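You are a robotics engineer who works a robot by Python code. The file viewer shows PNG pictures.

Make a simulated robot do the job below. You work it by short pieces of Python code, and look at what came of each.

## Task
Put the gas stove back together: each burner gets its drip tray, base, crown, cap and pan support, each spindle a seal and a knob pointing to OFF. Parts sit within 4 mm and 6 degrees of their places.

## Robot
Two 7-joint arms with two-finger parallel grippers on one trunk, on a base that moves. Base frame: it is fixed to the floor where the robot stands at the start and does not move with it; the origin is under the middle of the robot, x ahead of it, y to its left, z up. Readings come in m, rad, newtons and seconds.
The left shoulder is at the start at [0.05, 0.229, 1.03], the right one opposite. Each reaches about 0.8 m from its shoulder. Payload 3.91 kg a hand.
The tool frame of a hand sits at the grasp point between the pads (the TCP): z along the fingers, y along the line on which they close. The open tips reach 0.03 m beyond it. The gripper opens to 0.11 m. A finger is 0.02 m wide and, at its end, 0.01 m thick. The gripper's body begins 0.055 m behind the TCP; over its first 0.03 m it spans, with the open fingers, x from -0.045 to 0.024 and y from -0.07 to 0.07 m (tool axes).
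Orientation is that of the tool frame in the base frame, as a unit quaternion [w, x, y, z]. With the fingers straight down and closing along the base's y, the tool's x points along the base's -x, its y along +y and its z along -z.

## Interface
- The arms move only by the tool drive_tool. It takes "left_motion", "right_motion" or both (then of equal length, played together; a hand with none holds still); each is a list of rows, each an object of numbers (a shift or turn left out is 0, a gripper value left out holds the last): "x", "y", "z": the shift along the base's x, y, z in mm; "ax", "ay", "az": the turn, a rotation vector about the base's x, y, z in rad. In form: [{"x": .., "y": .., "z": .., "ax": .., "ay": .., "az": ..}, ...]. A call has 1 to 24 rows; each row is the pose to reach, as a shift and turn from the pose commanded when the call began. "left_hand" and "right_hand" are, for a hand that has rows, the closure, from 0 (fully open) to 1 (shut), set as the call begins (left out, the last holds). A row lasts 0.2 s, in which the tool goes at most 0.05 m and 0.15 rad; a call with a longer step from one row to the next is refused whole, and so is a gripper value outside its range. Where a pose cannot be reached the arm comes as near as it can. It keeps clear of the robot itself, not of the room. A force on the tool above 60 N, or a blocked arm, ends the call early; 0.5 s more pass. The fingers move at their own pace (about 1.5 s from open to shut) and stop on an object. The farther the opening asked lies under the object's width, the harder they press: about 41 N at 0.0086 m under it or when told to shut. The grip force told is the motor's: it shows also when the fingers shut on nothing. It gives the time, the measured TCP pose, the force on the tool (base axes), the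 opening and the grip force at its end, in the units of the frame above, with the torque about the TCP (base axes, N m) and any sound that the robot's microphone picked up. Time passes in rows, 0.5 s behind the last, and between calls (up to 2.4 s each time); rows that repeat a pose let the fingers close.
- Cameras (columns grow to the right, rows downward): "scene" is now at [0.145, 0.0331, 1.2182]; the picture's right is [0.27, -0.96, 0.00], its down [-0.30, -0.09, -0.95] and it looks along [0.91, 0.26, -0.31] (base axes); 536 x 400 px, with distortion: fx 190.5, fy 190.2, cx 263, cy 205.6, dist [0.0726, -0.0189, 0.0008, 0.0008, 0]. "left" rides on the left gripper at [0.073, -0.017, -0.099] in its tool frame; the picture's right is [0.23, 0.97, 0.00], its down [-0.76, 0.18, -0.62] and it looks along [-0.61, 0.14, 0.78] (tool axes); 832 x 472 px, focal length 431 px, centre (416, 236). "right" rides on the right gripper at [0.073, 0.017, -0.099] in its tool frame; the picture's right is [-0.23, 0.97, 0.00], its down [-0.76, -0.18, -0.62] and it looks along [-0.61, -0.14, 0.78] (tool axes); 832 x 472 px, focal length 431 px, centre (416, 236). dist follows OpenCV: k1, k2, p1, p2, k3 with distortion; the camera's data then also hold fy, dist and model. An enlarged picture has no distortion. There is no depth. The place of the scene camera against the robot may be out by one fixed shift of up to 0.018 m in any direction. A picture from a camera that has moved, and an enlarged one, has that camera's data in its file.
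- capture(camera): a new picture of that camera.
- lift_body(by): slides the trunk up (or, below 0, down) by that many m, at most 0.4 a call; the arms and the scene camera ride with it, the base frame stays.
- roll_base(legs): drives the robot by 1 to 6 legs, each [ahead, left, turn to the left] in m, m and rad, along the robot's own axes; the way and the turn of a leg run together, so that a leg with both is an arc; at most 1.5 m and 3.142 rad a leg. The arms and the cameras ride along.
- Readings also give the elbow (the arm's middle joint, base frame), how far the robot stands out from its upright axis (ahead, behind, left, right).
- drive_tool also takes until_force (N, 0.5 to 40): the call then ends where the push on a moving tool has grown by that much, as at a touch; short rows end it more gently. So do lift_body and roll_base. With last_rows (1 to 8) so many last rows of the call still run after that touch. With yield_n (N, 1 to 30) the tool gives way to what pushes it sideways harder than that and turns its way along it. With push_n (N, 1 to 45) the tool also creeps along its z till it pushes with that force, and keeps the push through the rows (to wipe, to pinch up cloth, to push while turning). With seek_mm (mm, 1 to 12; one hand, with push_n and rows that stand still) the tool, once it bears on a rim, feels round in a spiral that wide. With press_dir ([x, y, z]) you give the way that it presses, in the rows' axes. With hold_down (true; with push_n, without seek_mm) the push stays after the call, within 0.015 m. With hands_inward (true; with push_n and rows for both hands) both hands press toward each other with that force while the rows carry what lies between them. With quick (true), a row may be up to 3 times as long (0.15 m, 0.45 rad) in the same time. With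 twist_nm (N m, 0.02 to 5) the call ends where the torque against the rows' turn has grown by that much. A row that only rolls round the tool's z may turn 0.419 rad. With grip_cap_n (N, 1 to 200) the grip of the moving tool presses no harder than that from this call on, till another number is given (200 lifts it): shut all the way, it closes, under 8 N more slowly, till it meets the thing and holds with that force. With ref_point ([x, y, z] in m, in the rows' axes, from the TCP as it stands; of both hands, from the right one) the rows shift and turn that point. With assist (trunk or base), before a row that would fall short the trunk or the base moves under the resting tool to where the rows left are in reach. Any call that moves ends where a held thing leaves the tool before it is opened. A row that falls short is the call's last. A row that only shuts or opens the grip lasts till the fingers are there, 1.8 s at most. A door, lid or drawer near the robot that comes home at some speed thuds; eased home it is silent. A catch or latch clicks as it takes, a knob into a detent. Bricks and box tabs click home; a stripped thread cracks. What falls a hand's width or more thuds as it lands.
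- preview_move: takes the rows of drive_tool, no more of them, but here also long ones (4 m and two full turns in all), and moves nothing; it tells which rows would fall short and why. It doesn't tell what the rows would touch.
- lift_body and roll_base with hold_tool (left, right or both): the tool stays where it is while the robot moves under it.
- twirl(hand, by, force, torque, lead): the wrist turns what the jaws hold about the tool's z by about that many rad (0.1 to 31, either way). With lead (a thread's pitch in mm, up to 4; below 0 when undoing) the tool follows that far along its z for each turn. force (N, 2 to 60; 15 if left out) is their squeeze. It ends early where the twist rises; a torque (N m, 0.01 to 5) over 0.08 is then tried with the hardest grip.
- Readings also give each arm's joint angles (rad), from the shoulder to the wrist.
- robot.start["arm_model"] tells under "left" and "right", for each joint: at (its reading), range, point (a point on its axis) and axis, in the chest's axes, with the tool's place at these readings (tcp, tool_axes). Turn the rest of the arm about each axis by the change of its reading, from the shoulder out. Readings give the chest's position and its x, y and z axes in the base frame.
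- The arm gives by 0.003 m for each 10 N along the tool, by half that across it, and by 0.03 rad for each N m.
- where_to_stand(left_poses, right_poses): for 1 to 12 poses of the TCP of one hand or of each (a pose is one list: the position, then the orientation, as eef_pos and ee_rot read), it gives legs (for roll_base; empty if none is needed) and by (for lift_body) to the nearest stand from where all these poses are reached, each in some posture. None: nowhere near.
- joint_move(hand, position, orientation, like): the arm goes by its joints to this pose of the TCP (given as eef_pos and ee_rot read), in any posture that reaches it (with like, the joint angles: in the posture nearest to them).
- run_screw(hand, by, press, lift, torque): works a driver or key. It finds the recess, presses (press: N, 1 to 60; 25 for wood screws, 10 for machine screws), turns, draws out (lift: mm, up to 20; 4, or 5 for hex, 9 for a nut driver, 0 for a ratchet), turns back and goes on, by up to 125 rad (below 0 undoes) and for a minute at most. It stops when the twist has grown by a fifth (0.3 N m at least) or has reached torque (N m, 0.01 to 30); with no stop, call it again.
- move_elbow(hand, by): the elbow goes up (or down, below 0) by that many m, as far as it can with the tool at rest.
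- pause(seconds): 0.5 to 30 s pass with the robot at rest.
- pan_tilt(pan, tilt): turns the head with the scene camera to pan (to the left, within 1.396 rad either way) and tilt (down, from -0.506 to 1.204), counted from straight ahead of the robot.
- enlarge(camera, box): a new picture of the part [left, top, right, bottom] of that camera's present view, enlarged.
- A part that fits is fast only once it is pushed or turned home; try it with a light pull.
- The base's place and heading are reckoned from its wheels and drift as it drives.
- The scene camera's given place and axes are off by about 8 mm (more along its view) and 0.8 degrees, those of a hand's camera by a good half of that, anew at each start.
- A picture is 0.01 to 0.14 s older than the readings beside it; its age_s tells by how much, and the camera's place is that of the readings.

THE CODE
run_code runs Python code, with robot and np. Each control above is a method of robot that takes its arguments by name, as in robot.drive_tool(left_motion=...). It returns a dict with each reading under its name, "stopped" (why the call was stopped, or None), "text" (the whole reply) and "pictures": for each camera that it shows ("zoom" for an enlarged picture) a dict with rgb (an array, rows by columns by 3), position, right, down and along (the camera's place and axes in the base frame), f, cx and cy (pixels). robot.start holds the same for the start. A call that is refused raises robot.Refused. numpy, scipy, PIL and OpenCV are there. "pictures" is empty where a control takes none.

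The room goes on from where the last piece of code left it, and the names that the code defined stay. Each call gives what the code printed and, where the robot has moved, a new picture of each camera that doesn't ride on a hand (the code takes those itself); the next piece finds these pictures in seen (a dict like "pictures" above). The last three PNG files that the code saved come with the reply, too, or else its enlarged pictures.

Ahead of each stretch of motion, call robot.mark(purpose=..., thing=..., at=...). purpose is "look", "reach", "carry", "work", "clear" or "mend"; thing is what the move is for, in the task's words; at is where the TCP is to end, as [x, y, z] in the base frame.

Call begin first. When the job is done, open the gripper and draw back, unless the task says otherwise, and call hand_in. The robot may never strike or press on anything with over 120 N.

Request:
begin()

```text
The code runs in /workdir/runs/start0.
t: 0.0
left_eef_pos: [0.3395, 0.242, 1.1699]
left_ee_rot: [-0.001, -0.001, 1.0, -0.001]
left_force: [0.1, -0.2, 0.1]
left_torque: [-0.05, 0.01, 0.05]
left_gripper_width: 0.1098
left_gripper_force: 0.1
left_joint angles: [-0.161, 2.477, 0.757, 1.669, 2.538, -1.798, 0.661]
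left_elbow: [0.1049, 0.4089, 1.274]
right_eef_pos: [0.4037, -0.1077, 1.2078]
right_ee_rot: [0.0, 0.001, 1.0, 0.0]
right_force: [-0.2, -0.3, -0.6]
right_torque: [0.0, -0.03, 0.01]
right_gripper_width: 0.1099
right_gripper_force: 0.1
right_joint angles: [2.45, 0.358, -1.698, 1.216, -0.829, 2.011, -2.164]
right_elbow: [0.2438, -0.3194, 1.2581]
trunk travel left (down, up): [-0.25, 0.253]
robot x, y, heading: [0.0014, -0.0041, 0.003]
stands out: [0.45, 0.295, 0.485, 0.386]
chest position: [-0.0009, 0.0003, 1.0296]
chest axes: [[1.0, 0.0, 0.0], [0.0, 1.0, 0.0], [0.0, 0.0, 1.0]]
head pan, tilt: [0.278, 0.316]
at 0 s; pictures: scene
```

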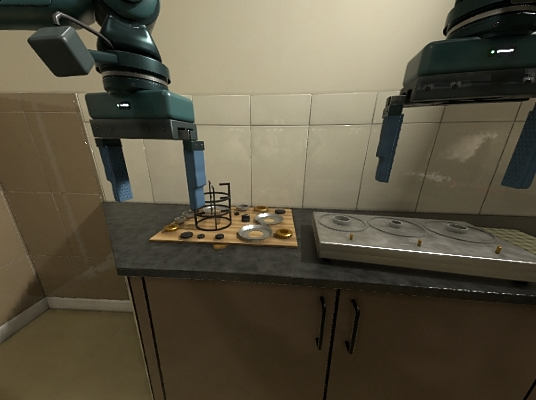

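```python
print(robot.start.keys())
for k,v in robot.start.items():
    if k not in('pictures',): print(k, v)
p=robot.start['pictures']['scene']
print({k:v for k,v in p.items() if k!='rgb'})
r=robot.enlarge(camera='scene', box=[140,170,310,270])
print(r['text'])
r=robot.enlarge(camera='scene', box=[300,180,536,300])
print({k:v for k,v in r['pictures']['zoom'].items() if k!='rgb'}, r['pictures']['zoom']['rgb'].shape)
```

```text
dict_keys(['stopped', 'text', 't', 'left_eef_pos', 'left_ee_rot', 'left_force', 'left_torque', 'left_gripper_width', 'left_gripper_force', 'left_joint angles', 'left_elbow', 'right_eef_pos', 'right_ee_rot', 'right_force', 'right_torque', 'right_gripper_width', 'right_gripper_force', 'right_joint angles', 'right_elbow', 'trunk travel left (down, up)', 'robot x, y, heading', 'stands out', 'chest position', 'chest axes', 'head pan, tilt', 'pictures', 'arm_model'])
stopped None
text t: 0.0
left_eef_pos: [0.3395, 0.242, 1.1699]
left_ee_rot: [-0.001, -0.001, 1.0, -0.001]
left_force: [0.1, -0.2, 0.1]
left_torque: [-0.05, 0.01, 0.05]
left_gripper_width: 0.1098
left_gripper_force: 0.1
left_joint angles: [-0.161, 2.477, 0.757, 1.669, 2.538, -1.798, 0.661]
left_elbow: [0.1049, 0.4089, 1.274]
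right_eef_pos: [0.4037, -0.1077, 1.2078]
right_ee_rot: [0.0, 0.001, 1.0, 0.0]
right_force: [-0.2, -0.3, -0.6]
right_torque: [0.0, -0.03, 0.01]
right_gripper_width: 0.1099
right_gripper_force: 0.1
right_joint angles: [2.45, 0.358, -1.698, 1.216, -0.829, 2.011, -2.164]
right_elbow: [0.2438, -0.3194, 1.2581]
trunk travel left (down, up): [-0.25, 0.253]
robot x, y, heading: [0.0014, -0.0041, 0.003]
stands out: [0.45, 0.295, 0.485, 0.386]
chest position: [-0.0009, 0.0003, 1.0296]
chest axes: [[1.0, 0.0, 0.0], [0.0, 1.0, 0.0], [0.0, 0.0, 1.0]]
head pan, tilt: [0.278, 0.316]
t 0.0
left_eef_pos [0.3395, 0.242, 1.1699]
left_ee_rot [-0.001, -0.001, 1.0, -0.001]
left_force [0.1, -0.2, 0.1]
left_torque [-0.05, 0.01, 0.05]
left_gripper_width 0.1098
left_gripper_force 0.1
left_joint angles [-0.161, 2.477, 0.757, 1.669, 2.538, -1.798, 0.661]
left_elbow [0.1049, 0.4089, 1.274]
right_eef_pos [0.4037, -0.1077, 1.2078]
right_ee_rot [0.0, 0.001, 1.0, 0.0]
right_force [-0.2, -0.3, -0.6]
right_torque [0.0, -0.03, 0.01]
right_gripper_width 0.1099
right_gripper_force 0.1
right_joint angles [2.45, 0.358, -1.698, 1.216, -0.829, 2.011, -2.164]
right_elbow [0.2438, -0.3194, 1.2581]
trunk travel left (down, up) [-0.25, 0.253]
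robot x, y, heading [0.0014, -0.0041, 0.003]
stands out [0.45, 0.295, 0.485, 0.386]
chest position [-0.0009, 0.0003, 1.0296]
chest axes [[1.0, 0.0, 0.0], [0.0, 1.0, 0.0], [0.0, 0.0, 1.0]]
head pan, tilt [0.278, 0.316]
arm_model {'left': {'at': [-0.16074, 2.47592, 0.75712, 1.66888, 2.53753, -1.79734, 0.66165], 'range': [[-1.15192, 2.96706], [-0.40143, 2.56563], [-2.56563, 2.56563], [0.03491, 2.51327], [-2.86234, 2.86234], [-2.00713, 2.00713], [-3.00197, 3.00197]], 'point': [[0.05, 0.1646, 0.0], [0.05, 0.229, 0.0], [0.0617, 0.2864, 0.0722], [0.1047, 0.4096, 0.2467], [0.1826, 0.3634, 0.2844], [0.3395, 0.2414, 0.3302], [0.3396, 0.2414, 0.2752]], 'axis': [[0.0, -1.0, 0.0], [0.9871, 0.0, -0.16], [-0.1259, -0.6175, -0.7764], [0.6062, 0.5717, -0.553], [-0.7692, 0.5981, -0.2249], [-0.6137, -0.7895, -0.0006], [-0.0005, -0.0003, 1.0]], 'slides': [False, False, False, False, False, False, False], 'tcp': [0.3396, 0.2415, 0.1402], 'tool_axes': [[-1.0, -0.0009, -0.0005], [-0.0009, 1.0, 0.0003], [0.0005, 0.0003, -1.0]]}, 'right': {'at': [2.45009, 0.35779, -1.69821, 1.2158, -0.82868, 2.00992, -2.16456], 'range': [[-1.15192, 2.96706], [-0.40143, 2.56563], [-2.56563, 2.56563], [0.03491, 2.51327], [-2.86234, 2.86234], [-2.00713, 2.00713], [-3.00197, 3.00197]], 'point': [[0.05, -0.1646, 0.0], [0.05, -0.229, 0.0], [0.1056, -0.2616, 0.0671], [0.2416, -0.319, 0.2274], [0.2992, -0.26, 0.2805], [0.4027, -0.1072, 0.3673], [0.4027, -0.1071, 0.3123]], 'axis': [[0.0, -1.0, 0.0], [0.7703, 0.0, -0.6377], [0.5974, -0.3501, 0.7215], [-0.7356, 0.119, 0.6668], [0.5071, 0.7495, 0.4257], [-0.8282, 0.5605, -0.0002], [0.0004, 0.0003, -1.0]], 'slides': [False, False, False, False, False, False, False], 'tcp': [0.4028, -0.1071, 0.1773], 'tool_axes': [[-1.0, 0.0012, -0.0004], [0.0012, 1.0, 0.0003], [0.0004, 0.0003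, -1.0]]}}
{'position': array([0.145 , 0.0331, 1.2182]), 'right': array([ 0.2743, -0.9616,  0.    ]), 'down': array([-0.2991, -0.0853, -0.9504]), 'along': array([ 0.914 ,  0.2607, -0.311 ]), 'f': 190.5, 'cx': 263.0, 'cy': 205.6, 'fy': 190.2, 'dist': array([ 0.0726, -0.0189,  0.0008,  0.0008,  0.    ]), 'model': 'radial', 'age_s': 0.032}
3.21 times; it has an f, cx and cy of its own
{'position': array([0.145 , 0.0331, 1.2182]), 'right': array([ 0.2743, -0.9616,  0.    ]), 'down': array([-0.2991, -0.0853, -0.9504]), 'along': array([ 0.914 ,  0.2607, -0.311 ]), 'f': 467.6, 'cx': -89.0, 'cy': 115.3, 'age_s': 0.032} (396, 536, 3)
at 0 s; pictures: 002_zoom.png, 003_zoom.png
```

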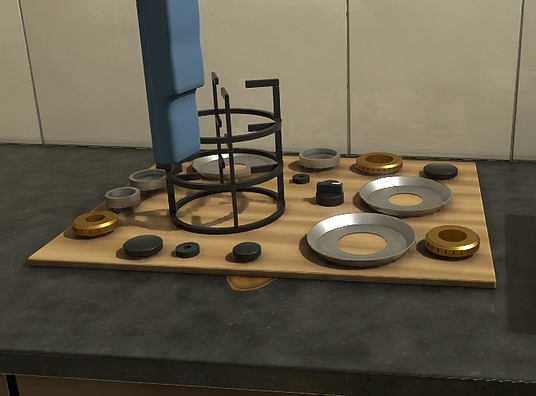

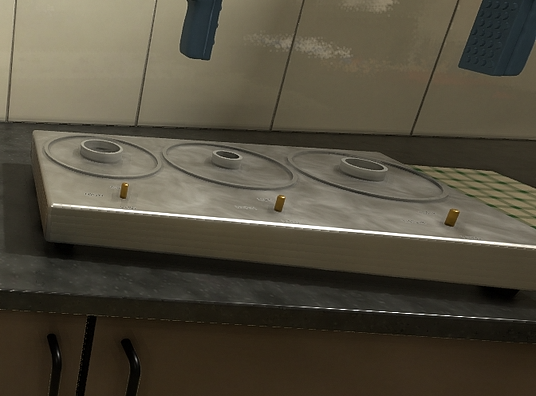

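```python
from PIL import Image
import cv2, os, pickle
print(os.getcwd())
def save(p,name,scale=1):
    im=Image.fromarray(p['rgb'] if isinstance(p,dict) else p)
    if scale!=1: im=im.resize((int(im.width*scale),int(im.height*scale)),Image.LANCZOS)
    im.save(name)
def info(p): return {k:v for k,v in p.items() if k!='rgb'}
L0=robot.capture(camera='left'); print(L0.keys())
L0=L0['pictures']['left']; R0=robot.capture(camera='right')['pictures']['right']
print(info(L0),info(R0))
save(L0,'l.png');save(R0,'r.png')
import inspect
print([a for a in dir(robot) if not a.startswith('_')])
```

```text
/workdir/runs/start0
dict_keys(['stopped', 'text', 'taken', 'pictures'])
{'position': array([0.2654, 0.2244, 1.2694]), 'right': array([-0.2288,  0.9734,  0.001 ]), 'down': array([0.761 , 0.1782, 0.6238]), 'along': array([ 0.607 ,  0.1435, -0.7816]), 'f': 430.8, 'cx': 416.0, 'cy': 236.0, 'age_s': 0.039} {'position': array([ 0.3287, -0.09  ,  1.3059]), 'right': array([0.2272, 0.9739, 0.001 ]), 'down': array([ 0.761 , -0.1782,  0.6237]), 'along': array([ 0.6076, -0.141 , -0.7816]), 'f': 430.8, 'cx': 416.0, 'cy': 236.0, 'age_s': 0.022}
['Refused', 'start']
at 0 s; pictures: l.png, r.png
```

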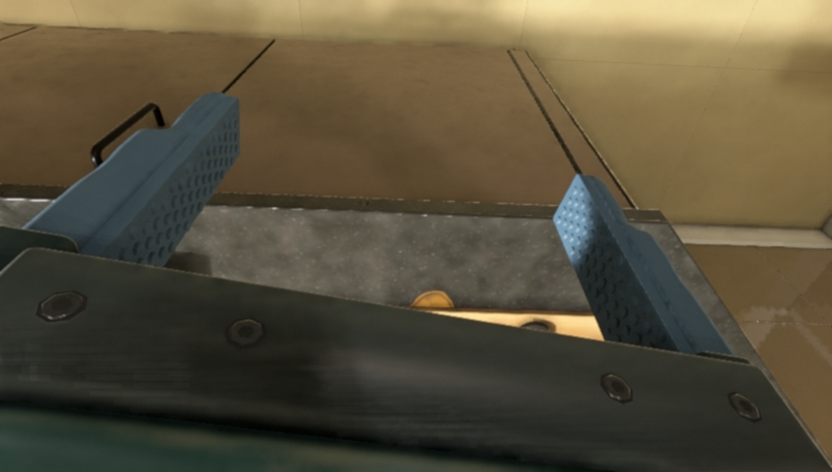

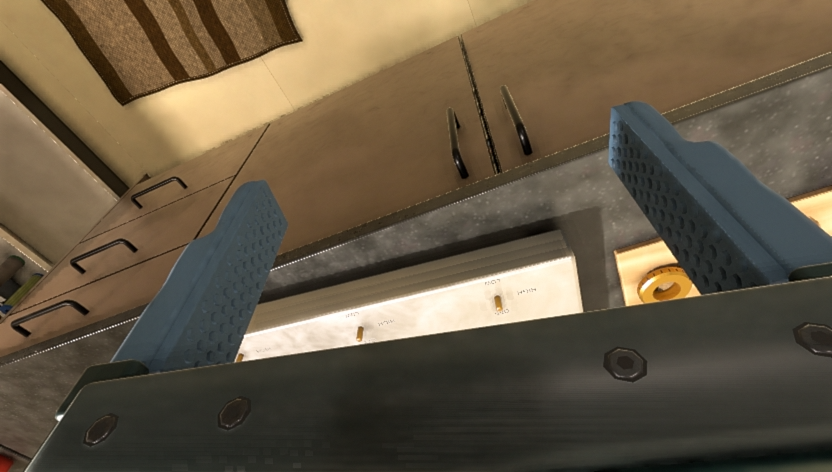

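```python
def ray(p,u,v):
    if 'dist' in p and p.get('dist') is not None:
        K=np.array([[p['f'],0,p['cx']],[0,p.get('fy',p['f']),p['cy']],[0,0,1]])
        x,y=cv2.undistortPoints(np.array([[[u,v]]],float),K,np.array(p['dist']))[0,0]
    else:
        x=(u-p['cx'])/p['f']; y=(v-p['cy'])/p['f']
    d=np.array(p['right'])*x+np.array(p['down'])*y+np.array(p['along'])
    return np.array(p['position'],float),d/np.linalg.norm(d)
def onz(p,u,v,z):
    o,d=ray(p,u,v); return o+d*(z-o[2])/d[2]
def proj(p,P):
    P=np.atleast_2d(np.array(P,float))-p['position']
    X=np.stack([P@p['right'],P@p['down'],P@p['along']],1)
    if 'dist' in p and p.get('dist') is not None:
        K=np.array([[p['f'],0,p['cx']],[0,p.get('fy',p['f']),p['cy']],[0,0,1]])
        return cv2.projectPoints(X,np.zeros(3),np.zeros(3),K,np.array(p['dist']))[0][:,0]
    return np.stack([p['cx']+p['f']*X[:,0]/X[:,2],p['cy']+p['f']*X[:,1]/X[:,2]],1)
def tri(*obs):
    A=np.zeros((3,3));b=np.zeros(3);rs=[]
    for p,u,v in obs:
        o,d=ray(p,u,v);M=np.eye(3)-np.outer(d,d);A+=M;b+=M@o;rs.append((o,M))
    X=np.linalg.solve(A,b)
    return X,[float(np.linalg.norm(M@(X-o))) for o,M in rs]
def zoom(cam,box,name=None,scale=1):
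    z=robot.enlarge(camera=cam,box=[int(b) for b in box])['pictures']['zoom']
    if name: save(z,name,scale)
    return z
np.set_printoptions(precision=4,suppress=True,linewidth=160)
S0=robot.start['pictures']['scene']
zA=zoom('scene',[215,190,305,257],'a.png',2)
zB=zoom('scene',[150,180,240,247],'b.png',2)
zC=zoom('right',[440,240,720,340],'c.png',1.5)
print(info(zA),info(zB),info(zC))
```

```text
{'position': array([0.145 , 0.0331, 1.2182]), 'right': array([ 0.2743, -0.9616,  0.    ]), 'down': array([-0.2991, -0.0853, -0.9504]), 'along': array([ 0.914 ,  0.2607, -0.311 ]), 'f': 1127.8, 'cx': 285.4, 'cy': 92.6, 'age_s': 0.032} {'position': array([0.145 , 0.0331, 1.2182]), 'right': array([ 0.2743, -0.9616,  0.    ]), 'down': array([-0.2991, -0.0853, -0.9504]), 'along': array([ 0.914 ,  0.2607, -0.311 ]), 'f': 1126.4, 'cx': 662.8, 'cy': 151.4, 'age_s': 0.032} {'position': array([ 0.3287, -0.09  ,  1.3059]), 'right': array([0.2272, 0.9739, 0.001 ]), 'down': array([ 0.761 , -0.1782,  0.6237]), 'along': array([ 0.6076, -0.141 , -0.7816]), 'f': 1280.0, 'cx': -71.3, 'cy': 75.5, 'age_s': 0.022}
at 0 s; pictures: a.png, b.png, c.png
```

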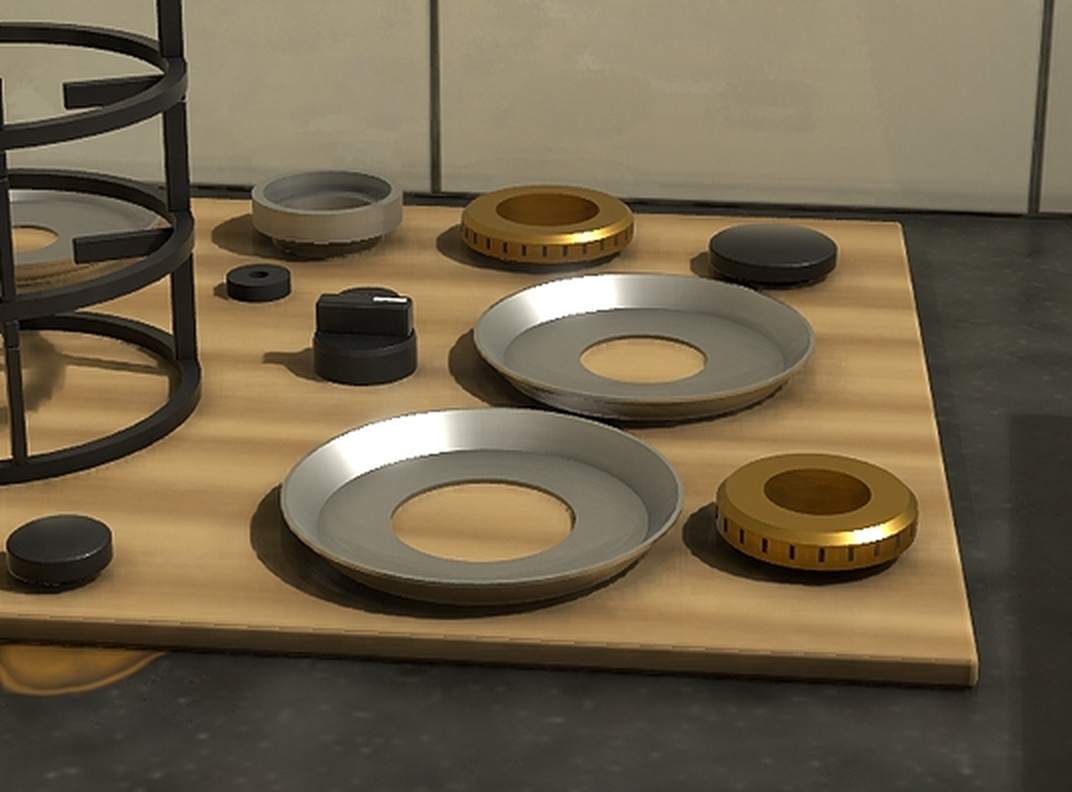

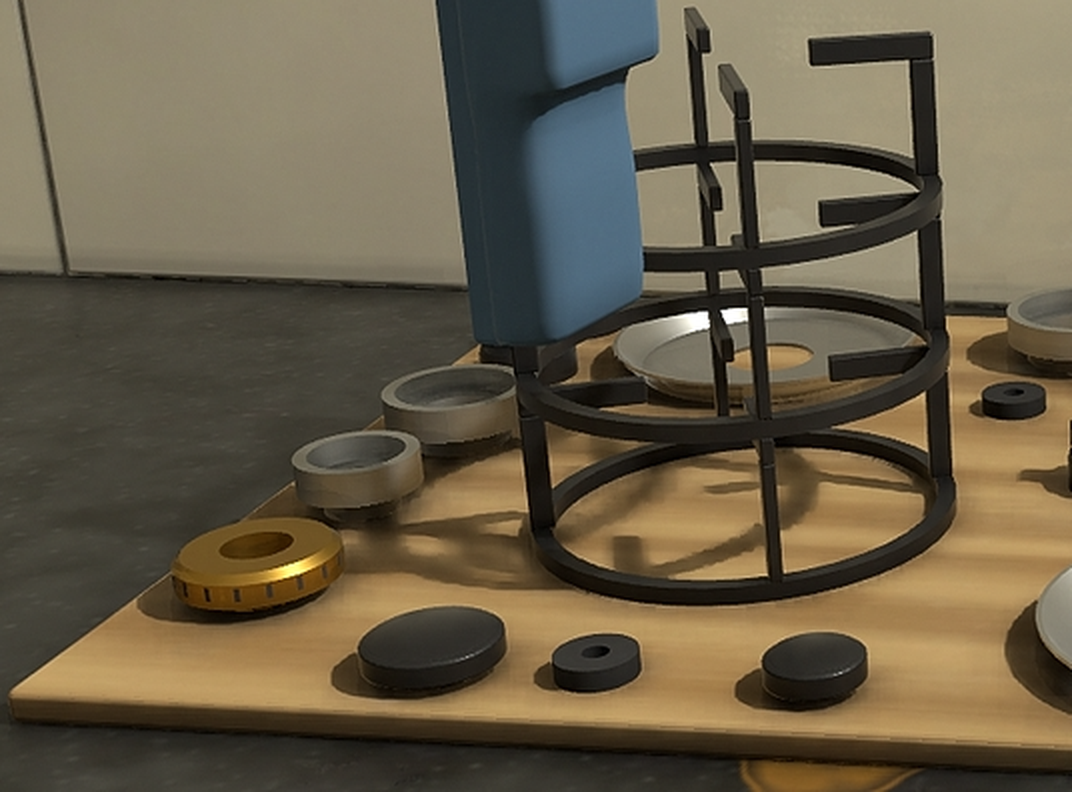

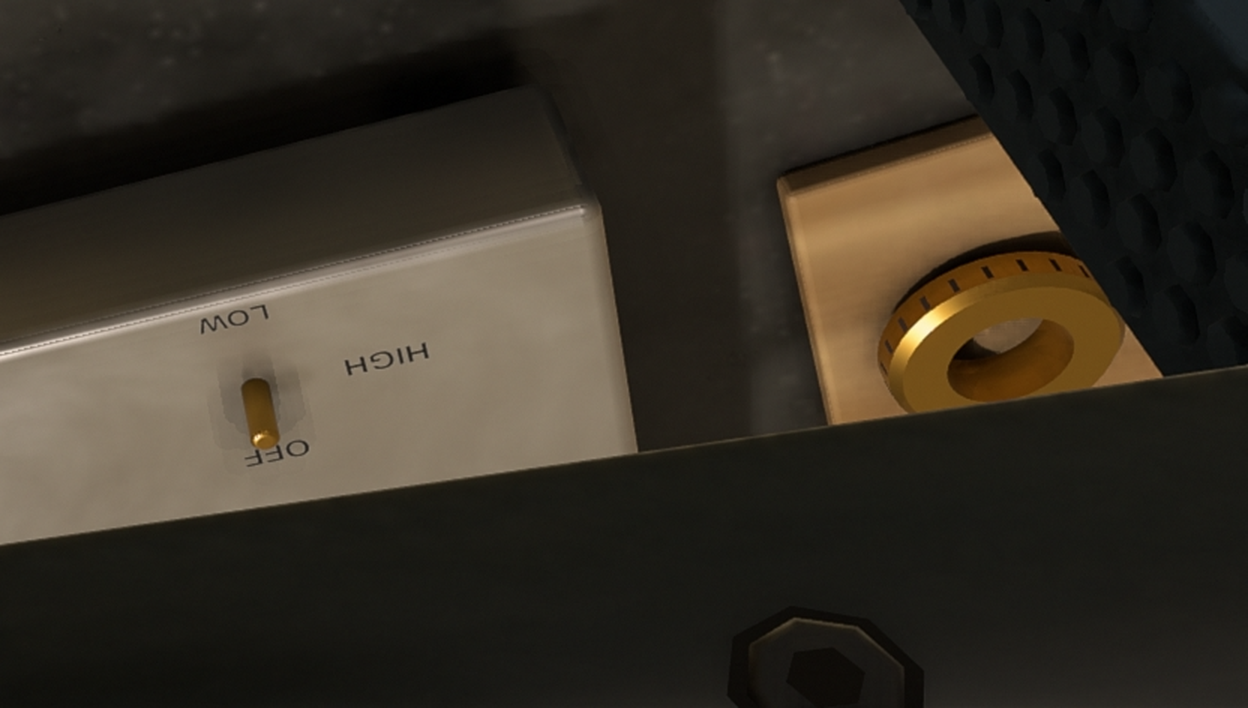

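```python
zD=zoom('scene',[305,195,395,262],'a.png',2)
zE=zoom('scene',[380,195,470,262],'b.png',2)
zF=zoom('scene',[445,205,535,272],'c.png',2)
print(tri((zA,976/2,660/2),(zC,781/1.5,180/1.5)))
print(tri((zA,819/2,491/2),(zC,1011/1.5,360/1.5)))
```

```text
(array([0.7443, 0.0801, 0.8784]), [0.0005533120756608335, 0.0005533120756610885])
(array([0.8166, 0.1424, 0.8943]), [0.0039895001901407365, 0.003989500190140589])
at 0 s; pictures: a.png, b.png, c.png
```

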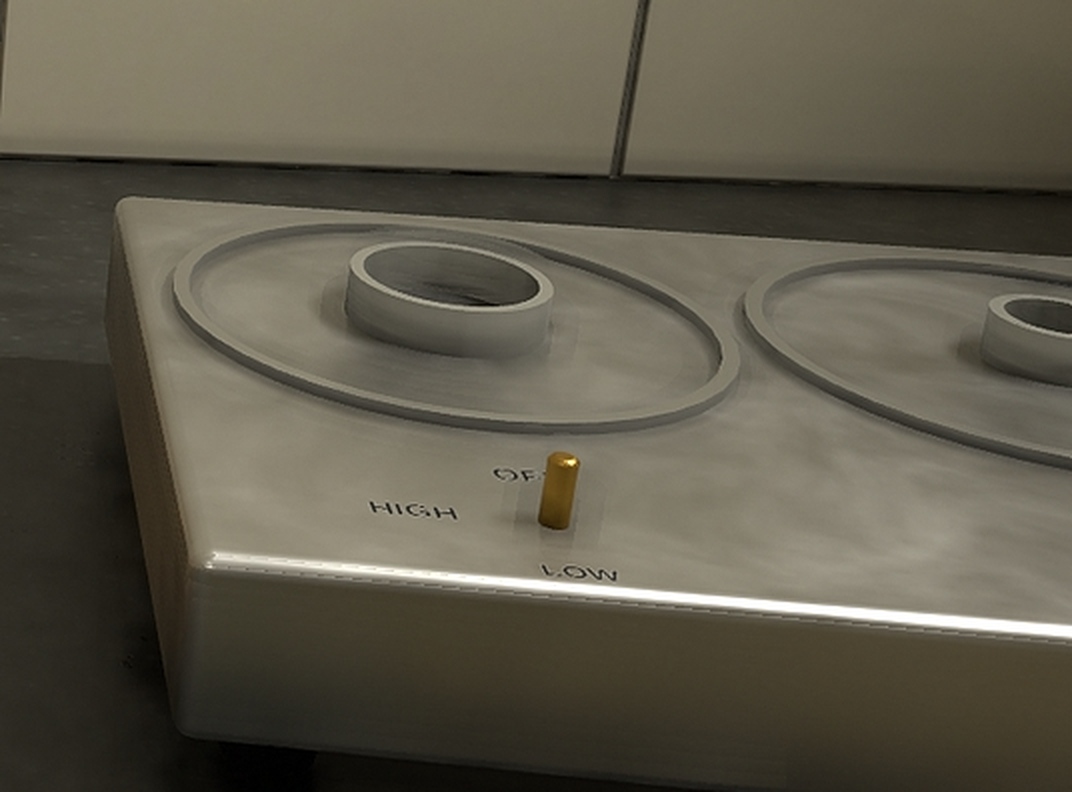

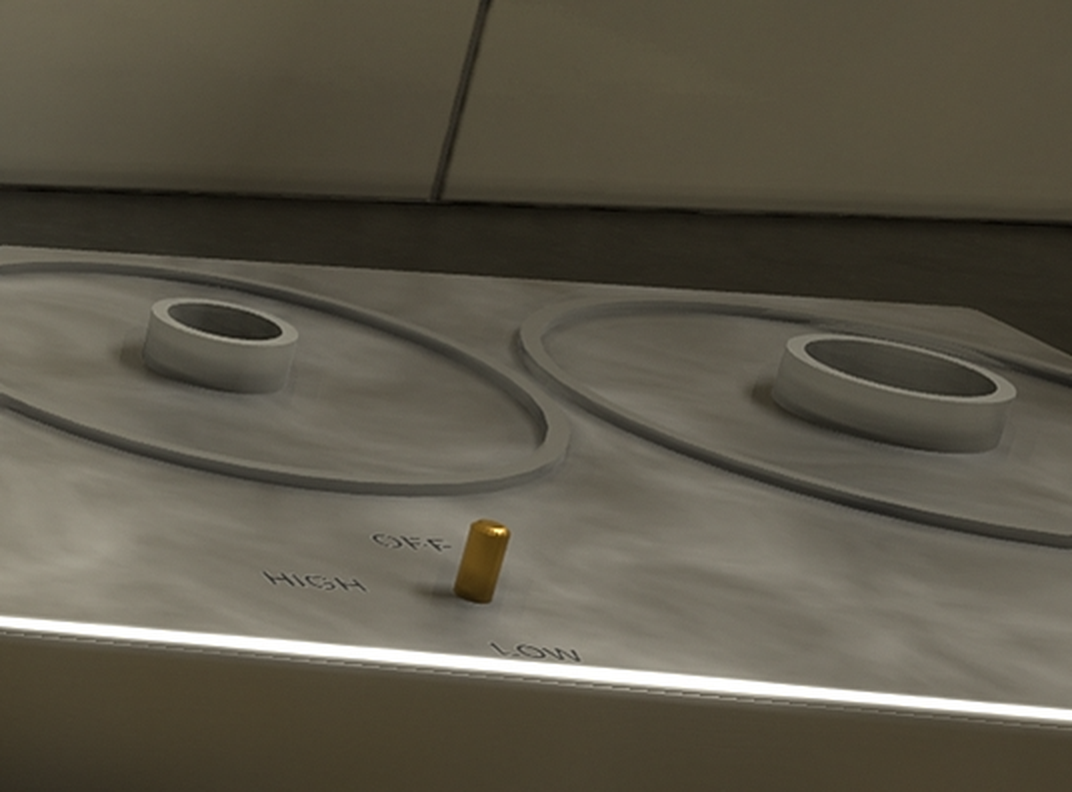

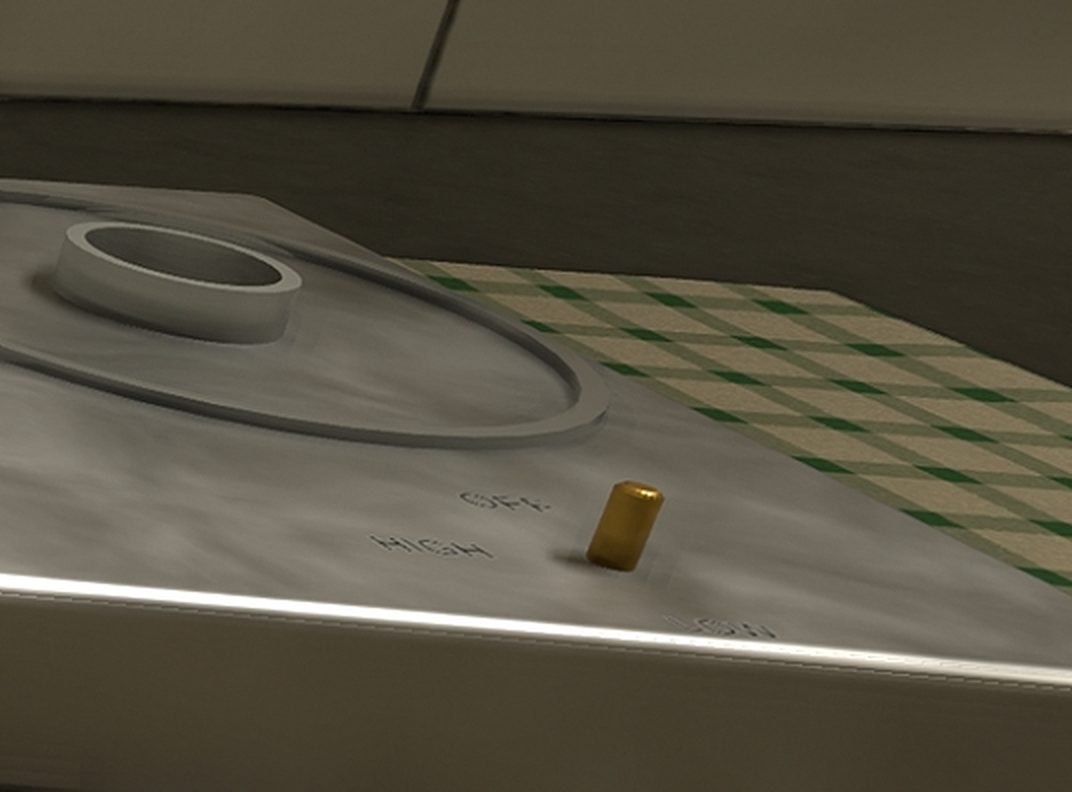

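```python
print('spindle1 top',tri((zD,564/2,458/2),(zC,264/1.5,440/1.5)))
print('spindle1 base',tri((zD,554/2,523/2),(zC,255/1.5,387/1.5)))
print('corner',tri((zD,205/2,565/2),(zC,590/1.5,207/1.5)))
zs=0.94
for n,z,u,v in [('sp1',zD,554,523),('sp2',zE,473,596),('sp3',zF,611,563),('cFL',zD,200,565),('cBL',zD,122,198),('cBR',zE,965,308)]:
    print(n,onz(z,u/2,v/2,zs))
for n,z,u,v in [('b1',zD,452,276),('b2',zE,224,320),('b3',zE,902,367)]:
    print(n,onz(z,u/2,v/2,zs+0.015))
zb=0.88
for n,z,u,v,h in [('tray1',zA,483,520,0),('tray2',zA,644,360,0),('crown1',zA,818,491,.018),('crown2',zA,547,207,.018),('cap1',zA,773,243,.01),('base1',zA,327,192,.02),('seal1',zA,259,275,.008),('knob1',zA,366,360,0),
   ('cap2',zB,815,652,.01),('seal2',zB,596,651,.008),('cap3',zB,432,632,.01),('crown3',zB,257,545,.018),('base2',zB,357,452,.02),('base3',zB,455,388,.02),('supp',zB,742,520,0.004),('tray3',zB,765,358,0),('bFL',zB,10,700,0),('bBR',zA,902,222,0),('bFR',zA,976,660,0)]:
    print(n,onz(z,u/2,v/2,zb+h))
```

```text
spindle1 top (array([ 0.7413, -0.0815,  0.9488]), [0.0004770564748428875, 0.000477056474842887])
spindle1 base (array([ 0.7397, -0.0812,  0.9305]), [0.0005647808045564923, 0.00056478080455651])
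corner (array([0.6885, 0.0094, 0.9327]), [0.0020440198152839296, 0.0020440198152838515])
sp1 [ 0.7193 -0.0777  0.94  ]
sp2 [ 0.7345 -0.2488  0.94  ]
sp3 [ 0.7495 -0.4183  0.94  ]
cFL [0.6717 0.0097 0.94  ]
cBL [0.9411 0.0374 0.94  ]
cBR [ 0.9846 -0.4755  0.94  ]
b1 [ 0.8531 -0.0638  0.955 ]
b2 [ 0.869  -0.2345  0.955 ]
b3 [ 0.8826 -0.4041  0.955 ]
tray1 [0.7876 0.2467 0.88  ]
tray2 [0.9361 0.2291 0.88  ]
crown1 [0.8027 0.1377 0.898 ]
crown2 [1.0533 0.3031 0.898 ]
cap1 [1.0561 0.2017 0.89  ]
base1 [1.0407 0.4025 0.9   ]
seal1 [0.963  0.4025 0.888 ]
knob1 [0.9063 0.3333 0.88  ]
cap2 [0.7218 0.3664 0.89  ]
seal2 [0.7067 0.4362 0.888 ]
cap3 [0.7005 0.4925 0.89  ]
crown3 [0.7276 0.5815 0.898 ]
base2 [0.8055 0.6019 0.9   ]
base3 [0.8757 0.6101 0.9   ]
supp [0.8207 0.4494 0.884 ]
tray3 [0.9932 0.5368 0.88  ]
bFL [0.6404 0.6036 0.88  ]
bBR [1.1284 0.1554 0.88  ]
bFR [0.7408 0.0794 0.88  ]
at 0 s; pictures: none, as the robot has not moved
```

```python
z1=zoom('scene',[95,250,185,317],'a.png',1)
z2=zoom('scene',[290,270,400,370],'b.png',1.5)
z3=zoom('right',[400,20,620,220],'c.png',1)
dq=[0,0,1,0]
for P in ([1.05,0.3,0.9],[1.05,0.2,0.9],[0.88,-0.06,0.96],[0.9,-0.4,0.96]):
    print(P,robot.where_to_stand(left_poses=[P+dq]))
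    print(P,robot.where_to_stand(right_poses=[P+dq]))
```

```text
[1.05, 0.3, 0.9] {'stopped': None, 'text': 'legs: [[0.3, 0.0, 0.0], [0.0, 0.0, -1.047]]\nby: 0.0', 'legs': [[0.3, 0.0, 0.0], [0.0, 0.0, -1.047]], 'by': 0.0, 'pictures': {}}
[1.05, 0.3, 0.9] {'stopped': None, 'text': 'legs: [[0.3, 0.0, 0.0], [0.0, 0.0, 1.571]]\nby: 0.1', 'legs': [[0.3, 0.0, 0.0], [0.0, 0.0, 1.571]], 'by': 0.1, 'pictures': {}}
[1.05, 0.2, 0.9] {'stopped': None, 'text': 'legs: [[0.3, 0.0, 0.0], [0.0, 0.0, -1.047]]\nby: 0.0', 'legs': [[0.3, 0.0, 0.0], [0.0, 0.0, -1.047]], 'by': 0.0, 'pictures': {}}
[1.05, 0.2, 0.9] {'stopped': None, 'text': 'legs: [[0.3, 0.0, 0.0], [0.0, 0.0, 1.571]]\nby: 0.0', 'legs': [[0.3, 0.0, 0.0], [0.0, 0.0, 1.571]], 'by': 0.0, 'pictures': {}}
[0.88, -0.06, 0.96] {'stopped': None, 'text': 'legs: [[0.3, -0.225, 0.0], [0.0, 0.0, -0.262]]\nby: 0.0', 'legs': [[0.3, -0.225, 0.0], [0.0, 0.0, -0.262]], 'by': 0.0, 'pictures': {}}
[0.88, -0.06, 0.96] {'stopped': None, 'text': 'legs: [[0.3, 0.0, 0.0], [0.0, 0.0, 0.524]]\nby: 0.0', 'legs': [[0.3, 0.0, 0.0], [0.0, 0.0, 0.524]], 'by': 0.0, 'pictures': {}}
[0.9, -0.4, 0.96] {'stopped': None, 'text': 'legs: [[0.375, -0.375, 0.0], [0.0, 0.0, -0.262]]\nby: 0.0', 'legs': [[0.375, -0.375, 0.0], [0.0, 0.0, -0.262]], 'by': 0.0, 'pictures': {}}
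[0.9, -0.4, 0.96] {'stopped': None, 'text': 'legs: [[0.3, -0.075, 0.0], [0.0, 0.0, 0.524]]\nby: 0.0', 'legs': [[0.3, -0.075, 0.0], [0.0, 0.0, 0.524]], 'by': 0.0, 'pictures': {}}
at 0 s; pictures: scene, a.png, b.png, c.png
```

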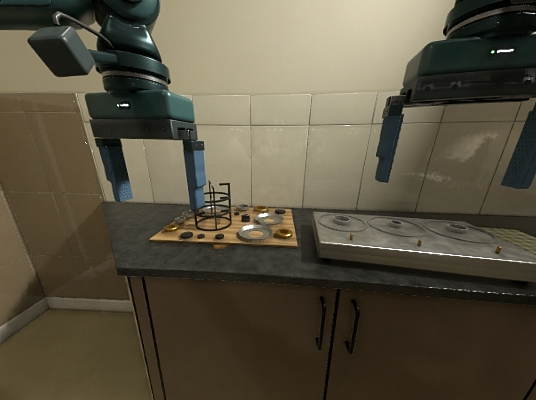

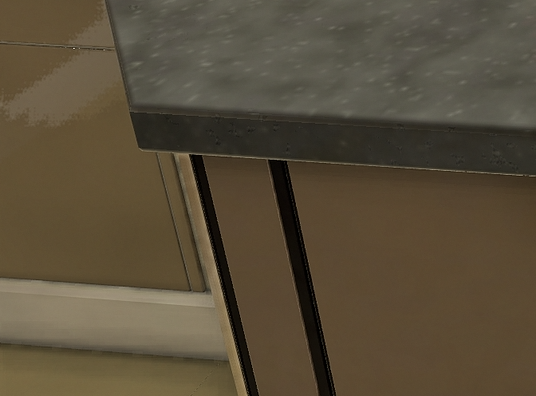

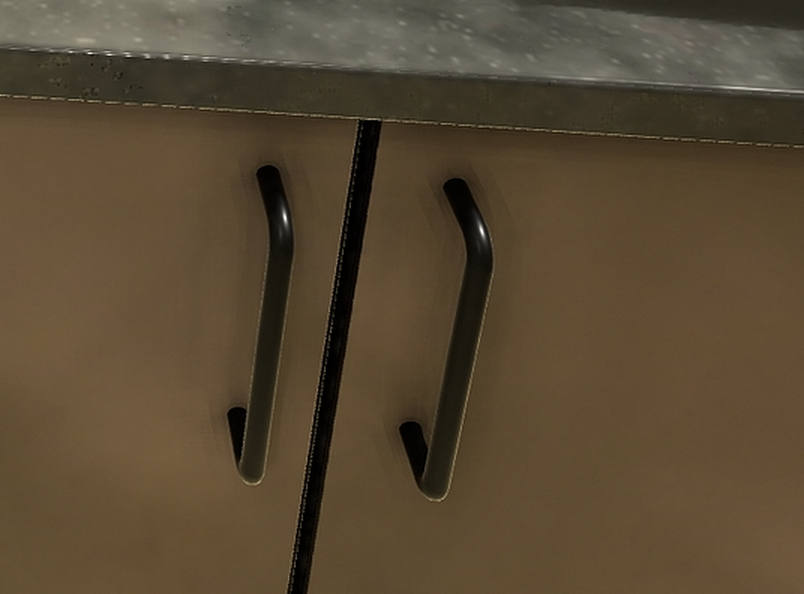

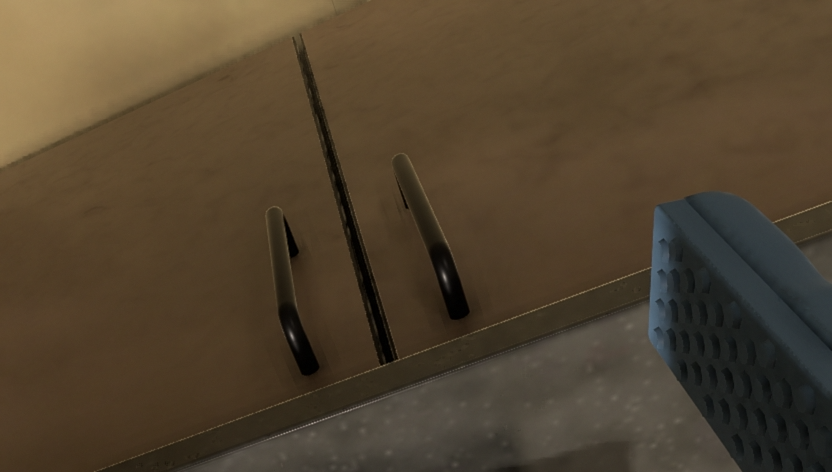

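```python
print('gap top',tri((z2,370/1.5,121/1.5),(z3,388,361)))
print('handle bottom L',tri((z2,251/1.5,478/1.5),(z3,401,158)))
print('handle bottom R',tri((z2,433/1.5,493/1.5),(z3,274,212)))
zc=0.868
for p,u,v in [(z1,130,110),(z1,535,128),(z2,0,32),(z2,535,60),(z3,250,445),(z3,650,292)]:
    print(onz(p,u,v,zc))
print('wall', onz(zD,300,90,zc), onz(zB,30,138,zc), onz(zF,500,66,zc))
print('floor gap',onz(z3,297,35,0.1))

from scipy.spatial.transform import Rotation as Rot
AM=robot.start['arm_model']
def fk(side,q):
    m=AM[side]; T=np.eye(4); pts=[]; axs=[]
    for i in range(7):
        p=np.array(m['point'][i]);a=np.array(m['axis'][i]);a/=np.linalg.norm(a)
        pts.append(T[:3,:3]@p+T[:3,3]); axs.append(T[:3,:3]@a)
        R=Rot.from_rotvec(a*(q[i]-m['at'][i])).as_matrix()
        Ti=np.eye(4);Ti[:3,:3]=R;Ti[:3,3]=p-R@p
        T=T@Ti
    tcp=T[:3,:3]@np.array(m['tcp'])+T[:3,3]
    Rt=T[:3,:3]@np.array(m['tool_axes']).T
    return tcp,Rt,np.array(pts),np.array(axs)
for s in('left','right'):
    t,R,pts,ax=fk(s,AM[s]['at'])
    q=list(AM[s]['at']); 
    for e in (0.035,0.2,0.4,0.6,1.0):
        q[3]=e; t,R,pts,ax=fk(s,q); print(s,e,np.linalg.norm(pts[5]-pts[1]), np.linalg.norm(t-pts[5]))
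```

```text
gap top (array([ 0.6242, -0.049 ,  0.8306]), [0.0027989927033588813, 0.0027989927033588713])
handle bottom L (array([ 0.5887, -0.0109,  0.6419]), [3.196657767707664e-05, 3.196657767718615e-05])
handle bottom R (array([ 0.6092, -0.0974,  0.6358]), [0.0013579133834512194, 0.0013579133834511405])
[0.4956 0.5728 0.868 ]
[0.5385 0.3705 0.868 ]
[0.5829 0.1173 0.868 ]
[ 0.6503 -0.2183  0.868 ]
[ 0.6334 -0.1306  0.868 ]
[0.5903 0.0698 0.868 ]
wall [ 1.233  -0.1735  0.868 ] [1.0371 0.9702 0.868 ] [ 1.3692 -0.9475  0.868 ]
floor gap [ 0.638  -0.0442  0.1   ]
left 0.035 0.6105492533614055 0.19000005263157163
left 0.2 0.6108875204697441 0.19000005263157163
left 0.4 0.6057297684793767 0.19000005263157163
left 0.6 0.5945214284226737 0.19000005263157166
left 1.0 0.5544607321982667 0.19000005263157174
right 0.035 0.6106166272043207 0.19000005263157166
right 0.2 0.610954022529242 0.19000005263157158
right 0.4 0.6057946380490997 0.19000005263157166
right 0.6 0.5945840509771985 0.19000005263157163
right 1.0 0.55451712203434 0.19000005263157163
at 0 s; pictures: none, as the robot has not moved
```

```python
robot.mark(purpose='look',thing='the base and the floor at the counter',at=list(robot.start['left_eef_pos']))
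r=robot.pan_tilt(pan=0.2,tilt=1.2)
print(r['text'])
S1=robot.capture(camera='scene')['pictures']['scene']; print(info(S1)); save(S1,'a.png',2)
```

```text
t: 1.6
left_eef_pos: [0.3395, 0.242, 1.17]
left_ee_rot: [-0.001, -0.001, 1.0, -0.001]
left_force: [-0.4, 0.0, 1.5]
left_torque: [-0.02, 0.03, -0.02]
left_gripper_width: 0.1098
left_gripper_force: 0.0
left_joint angles: [-0.161, 2.477, 0.757, 1.669, 2.538, -1.798, 0.661]
left_elbow: [0.1049, 0.4089, 1.274]
right_eef_pos: [0.4037, -0.1077, 1.2078]
right_ee_rot: [0.0, 0.001, 1.0, 0.0]
right_force: [0.1, 0.1, -0.3]
right_torque: [0.04, 0.01, 0.01]
right_gripper_width: 0.1099
right_gripper_force: 0.0
right_joint angles: [2.45, 0.358, -1.698, 1.216, -0.829, 2.011, -2.164]
right_elbow: [0.2438, -0.3194, 1.2581]
trunk travel left (down, up): [-0.25, 0.253]
robot x, y, heading: [0.0014, -0.0041, 0.003]
stands out: [0.45, 0.295, 0.485, 0.386]
chest position: [-0.0009, 0.0003, 1.0296]
chest axes: [[1.0, 0.0, 0.0], [0.0, 1.0, 0.0], [0.0, 0.0, 1.0]]
head pan, tilt: [0.201, 1.199]
{'position': array([0.0943, 0.0132, 1.1301]), 'right': array([ 0.1988, -0.98  ,  0.    ]), 'down': array([-0.913 , -0.1852, -0.3636]), 'along': array([ 0.3564,  0.0723, -0.9315]), 'f': 190.5, 'cx': 263.0, 'cy': 205.6, 'fy': 190.2, 'dist': array([ 0.0726, -0.0189,  0.0008,  0.0008,  0.    ]), 'model': 'radial', 'age_s': 0.022}
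at 2 s; pictures: scene, a.png
```

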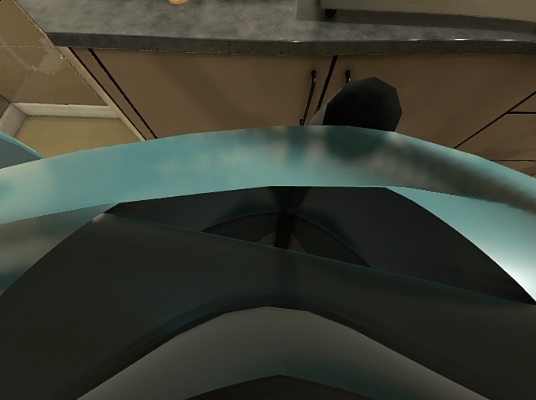

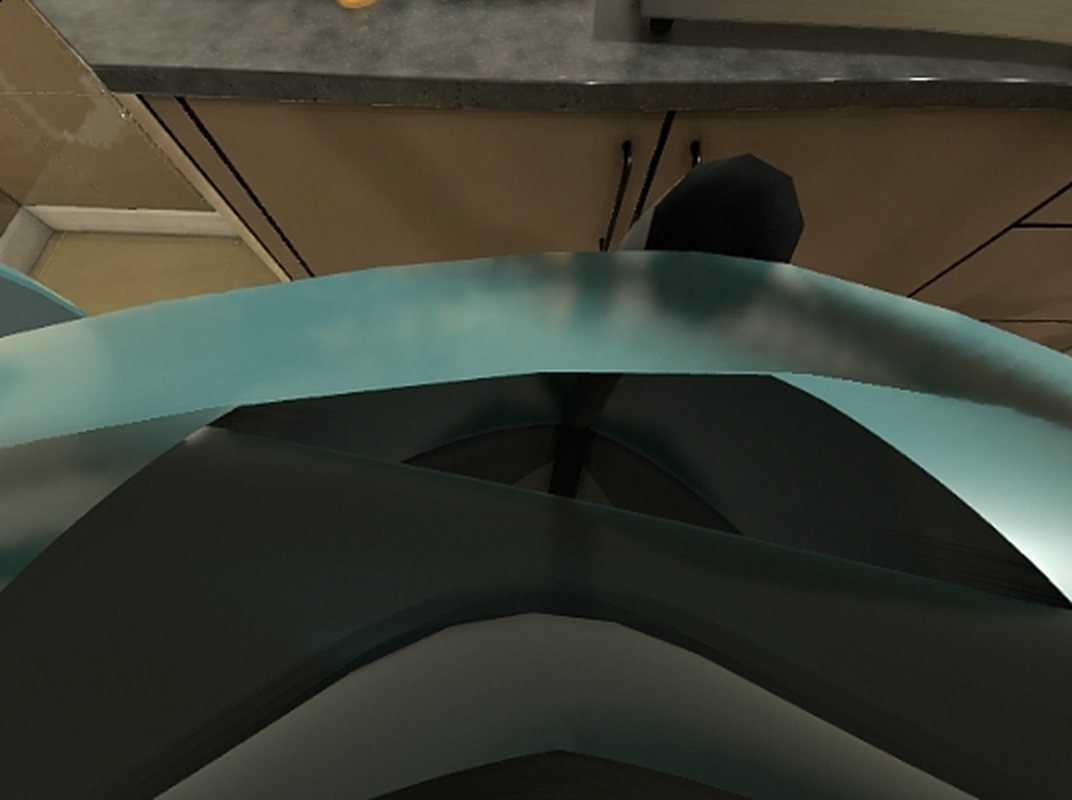

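```python
aC=0.197
nC=np.array([np.cos(aC),np.sin(aC),0]);tC=np.array([-np.sin(aC),np.cos(aC),0])
def C(n,t,z): return n*nC+t*tC+np.array([0,0,z])
def quat(R):
    q=Rot.from_matrix(R).as_quat(); return [float(q[3]),float(q[0]),float(q[1]),float(q[2])]
def mat(q): return Rot.from_quat([q[1],q[2],q[3],q[0]]).as_matrix()
R_down=mat([0,0,1,0])
def Rtool(yaw,tilt=0):
    # yaw: heading of the hand (camera sits behind), tilt: fingers lean ahead
    return Rot.from_euler('z',yaw).as_matrix()@Rot.from_euler('y',-tilt).as_matrix()@R_down
def pose(P,R): return [float(x) for x in P]+quat(R)
for n in (1.0,1.05,1.1,1.13,1.16,1.2,1.3):
    r=robot.where_to_stand(left_poses=[pose(C(n,0.1,0.9),Rtool(aC))])
    l=r.get('legs')
    print(n,r['text'].replace('\n',' '), None if not l else (np.array(l[0][:2])@nC[:2],np.array(l[0][:2])@tC[:2]))
```

```text
1.0 legs: [[0.3, 0.0, 0.0], [0.0, 0.0, -1.047]] by: 0.0 (np.float64(0.29419745239299677), np.float64(-0.05871847243815511))
1.05 legs: [[0.3, 0.0, 0.0], [0.0, 0.0, -1.047]] by: 0.0 (np.float64(0.29419745239299677), np.float64(-0.05871847243815511))
1.1 legs: None by: None None
1.13 legs: None by: None None
1.16 legs: None by: None None
1.2 legs: None by: None None
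1.3 legs: None by: None None
at 2 s; pictures: scene
```

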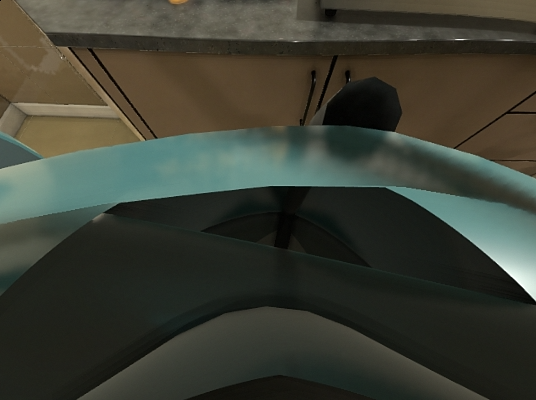

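```python
import time
def wts(**k):
    r=robot.where_to_stand(**k); l=r.get('legs')
    if l is None: return None
    xy=np.zeros(2);h=0
    for a,b,c in l:
        xy+=np.array([a*np.cos(h)-b*np.sin(h),a*np.sin(h)+b*np.cos(h)]);h+=c
    return 'n %.3f t %.3f head(rel) %.0f by %.2f'%(xy@nC[:2],xy@tC[:2],np.degrees(h-aC),r['by']), l
t0=time.time()
for t in (0.0,0.2,0.35):
  for n in (1.06,1.075,1.09):
    print(t,n,wts(left_poses=[pose(C(n,t,0.9),Rtool(aC))]))
print(time.time()-t0)
for n in (0.85,0.88,0.91,0.94):
    print('both',n,wts(left_poses=[pose(C(n,0.3,0.9),Rtool(aC))],right_poses=[pose(C(n,-0.16,0.9),Rtool(aC))]))
```

```text
0.0 1.06 ('n 0.294 t -0.059 head(rel) -71 by 0.00', [[0.3, 0.0, 0.0], [0.0, 0.0, -1.047]])
0.0 1.075 ('n 0.294 t -0.059 head(rel) -71 by 0.00', [[0.3, 0.0, 0.0], [0.0, 0.0, -1.047]])
0.0 1.09 ('n 0.294 t -0.059 head(rel) -71 by 0.00', [[0.3, 0.0, 0.0], [0.0, 0.0, -1.047]])
0.2 1.06 ('n 0.279 t 0.250 head(rel) -71 by 0.00', [[0.225, 0.3, 0.0], [0.0, 0.0, -1.047]])
0.2 1.075 ('n 0.279 t 0.250 head(rel) -71 by 0.00', [[0.225, 0.3, 0.0], [0.0, 0.0, -1.047]])
0.2 1.09 None
0.35 1.06 ('n 0.279 t 0.250 head(rel) -71 by 0.00', [[0.225, 0.3, 0.0], [0.0, 0.0, -1.047]])
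0.35 1.075 ('n 0.279 t 0.250 head(rel) -71 by 0.00', [[0.225, 0.3, 0.0], [0.0, 0.0, -1.047]])
0.35 1.09 ('n 0.456 t 0.750 head(rel) -101 by 0.00', [[0.3, 0.825, 0.0], [0.0, 0.0, -1.571]])
2.1181368827819824
both 0.85 ('n 0.294 t -0.059 head(rel) -11 by 0.00', [[0.3, 0.0, 0.0]])
both 0.88 ('n 0.294 t -0.059 head(rel) 4 by 0.00', [[0.3, 0.0, 0.0], [0.0, 0.0, 0.262]])
both 0.91 None
both 0.94 None
at 2 s; pictures: scene
```

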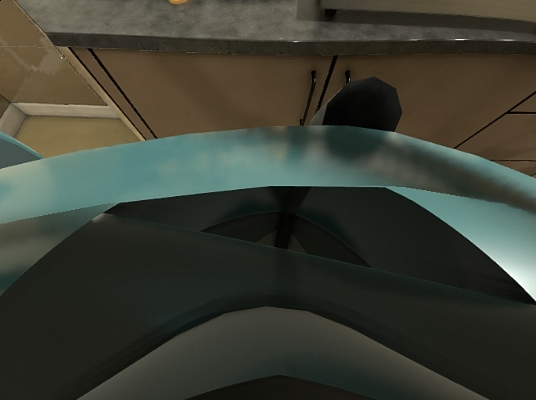

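```python
robot.mark(purpose='reach',thing='the stove parts on the board',at=[0.62,0.27,1.32])
r=robot.pan_tilt(pan=0.2,tilt=0.6)
r=robot.lift_body(by=0.15); print(r['stopped'])
r=robot.roll_base(legs=[[0.27,0.03,0.0]])
print(r['text'])
S2=robot.capture(camera='scene')['pictures']['scene'];L2=robot.capture(camera='left')['pictures']['left'];R2=robot.capture(camera='right')['pictures']['right']
st2=r
save(L2,'l.png');save(R2,'r.png')
```

```text
None
t: 7.7
left_eef_pos: [0.6104, 0.2718, 1.3206]
left_ee_rot: [-0.001, -0.001, 1.0, -0.001]
left_force: [0.4, -0.1, 0.1]
left_torque: [0.01, 0.01, -0.03]
left_gripper_width: 0.1098
left_gripper_force: 0.0
left_joint angles: [-0.159, 2.477, 0.754, 1.67, 2.539, -1.796, 0.66]
left_elbow: [0.3755, 0.4375, 1.4267]
right_eef_pos: [0.6756, -0.0775, 1.3579]
right_ee_rot: [0.0, -0.002, 1.0, 0.0]
right_force: [-0.2, 0.2, -0.3]
right_torque: [0.02, -0.01, -0.03]
right_gripper_width: 0.1099
right_gripper_force: 0.1
right_joint angles: [2.45, 0.36, -1.698, 1.218, -0.829, 2.009, -2.164]
right_elbow: [0.5132, -0.2881, 1.4069]
trunk travel left (down, up): [-0.4, 0.103]
robot x, y, heading: [0.2708, 0.027, -0.002]
stands out: [0.45, 0.295, 0.484, 0.386]
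chest position: [0.2715, 0.0295, 1.1807]
chest axes: [[1.0, 0.0026, -0.0004], [-0.0026, 1.0, 0.0001], [0.0004, -0.0001, 1.0]]
head pan, tilt: [0.201, 0.599]
at 8 s; pictures: scene, l.png, r.png
```

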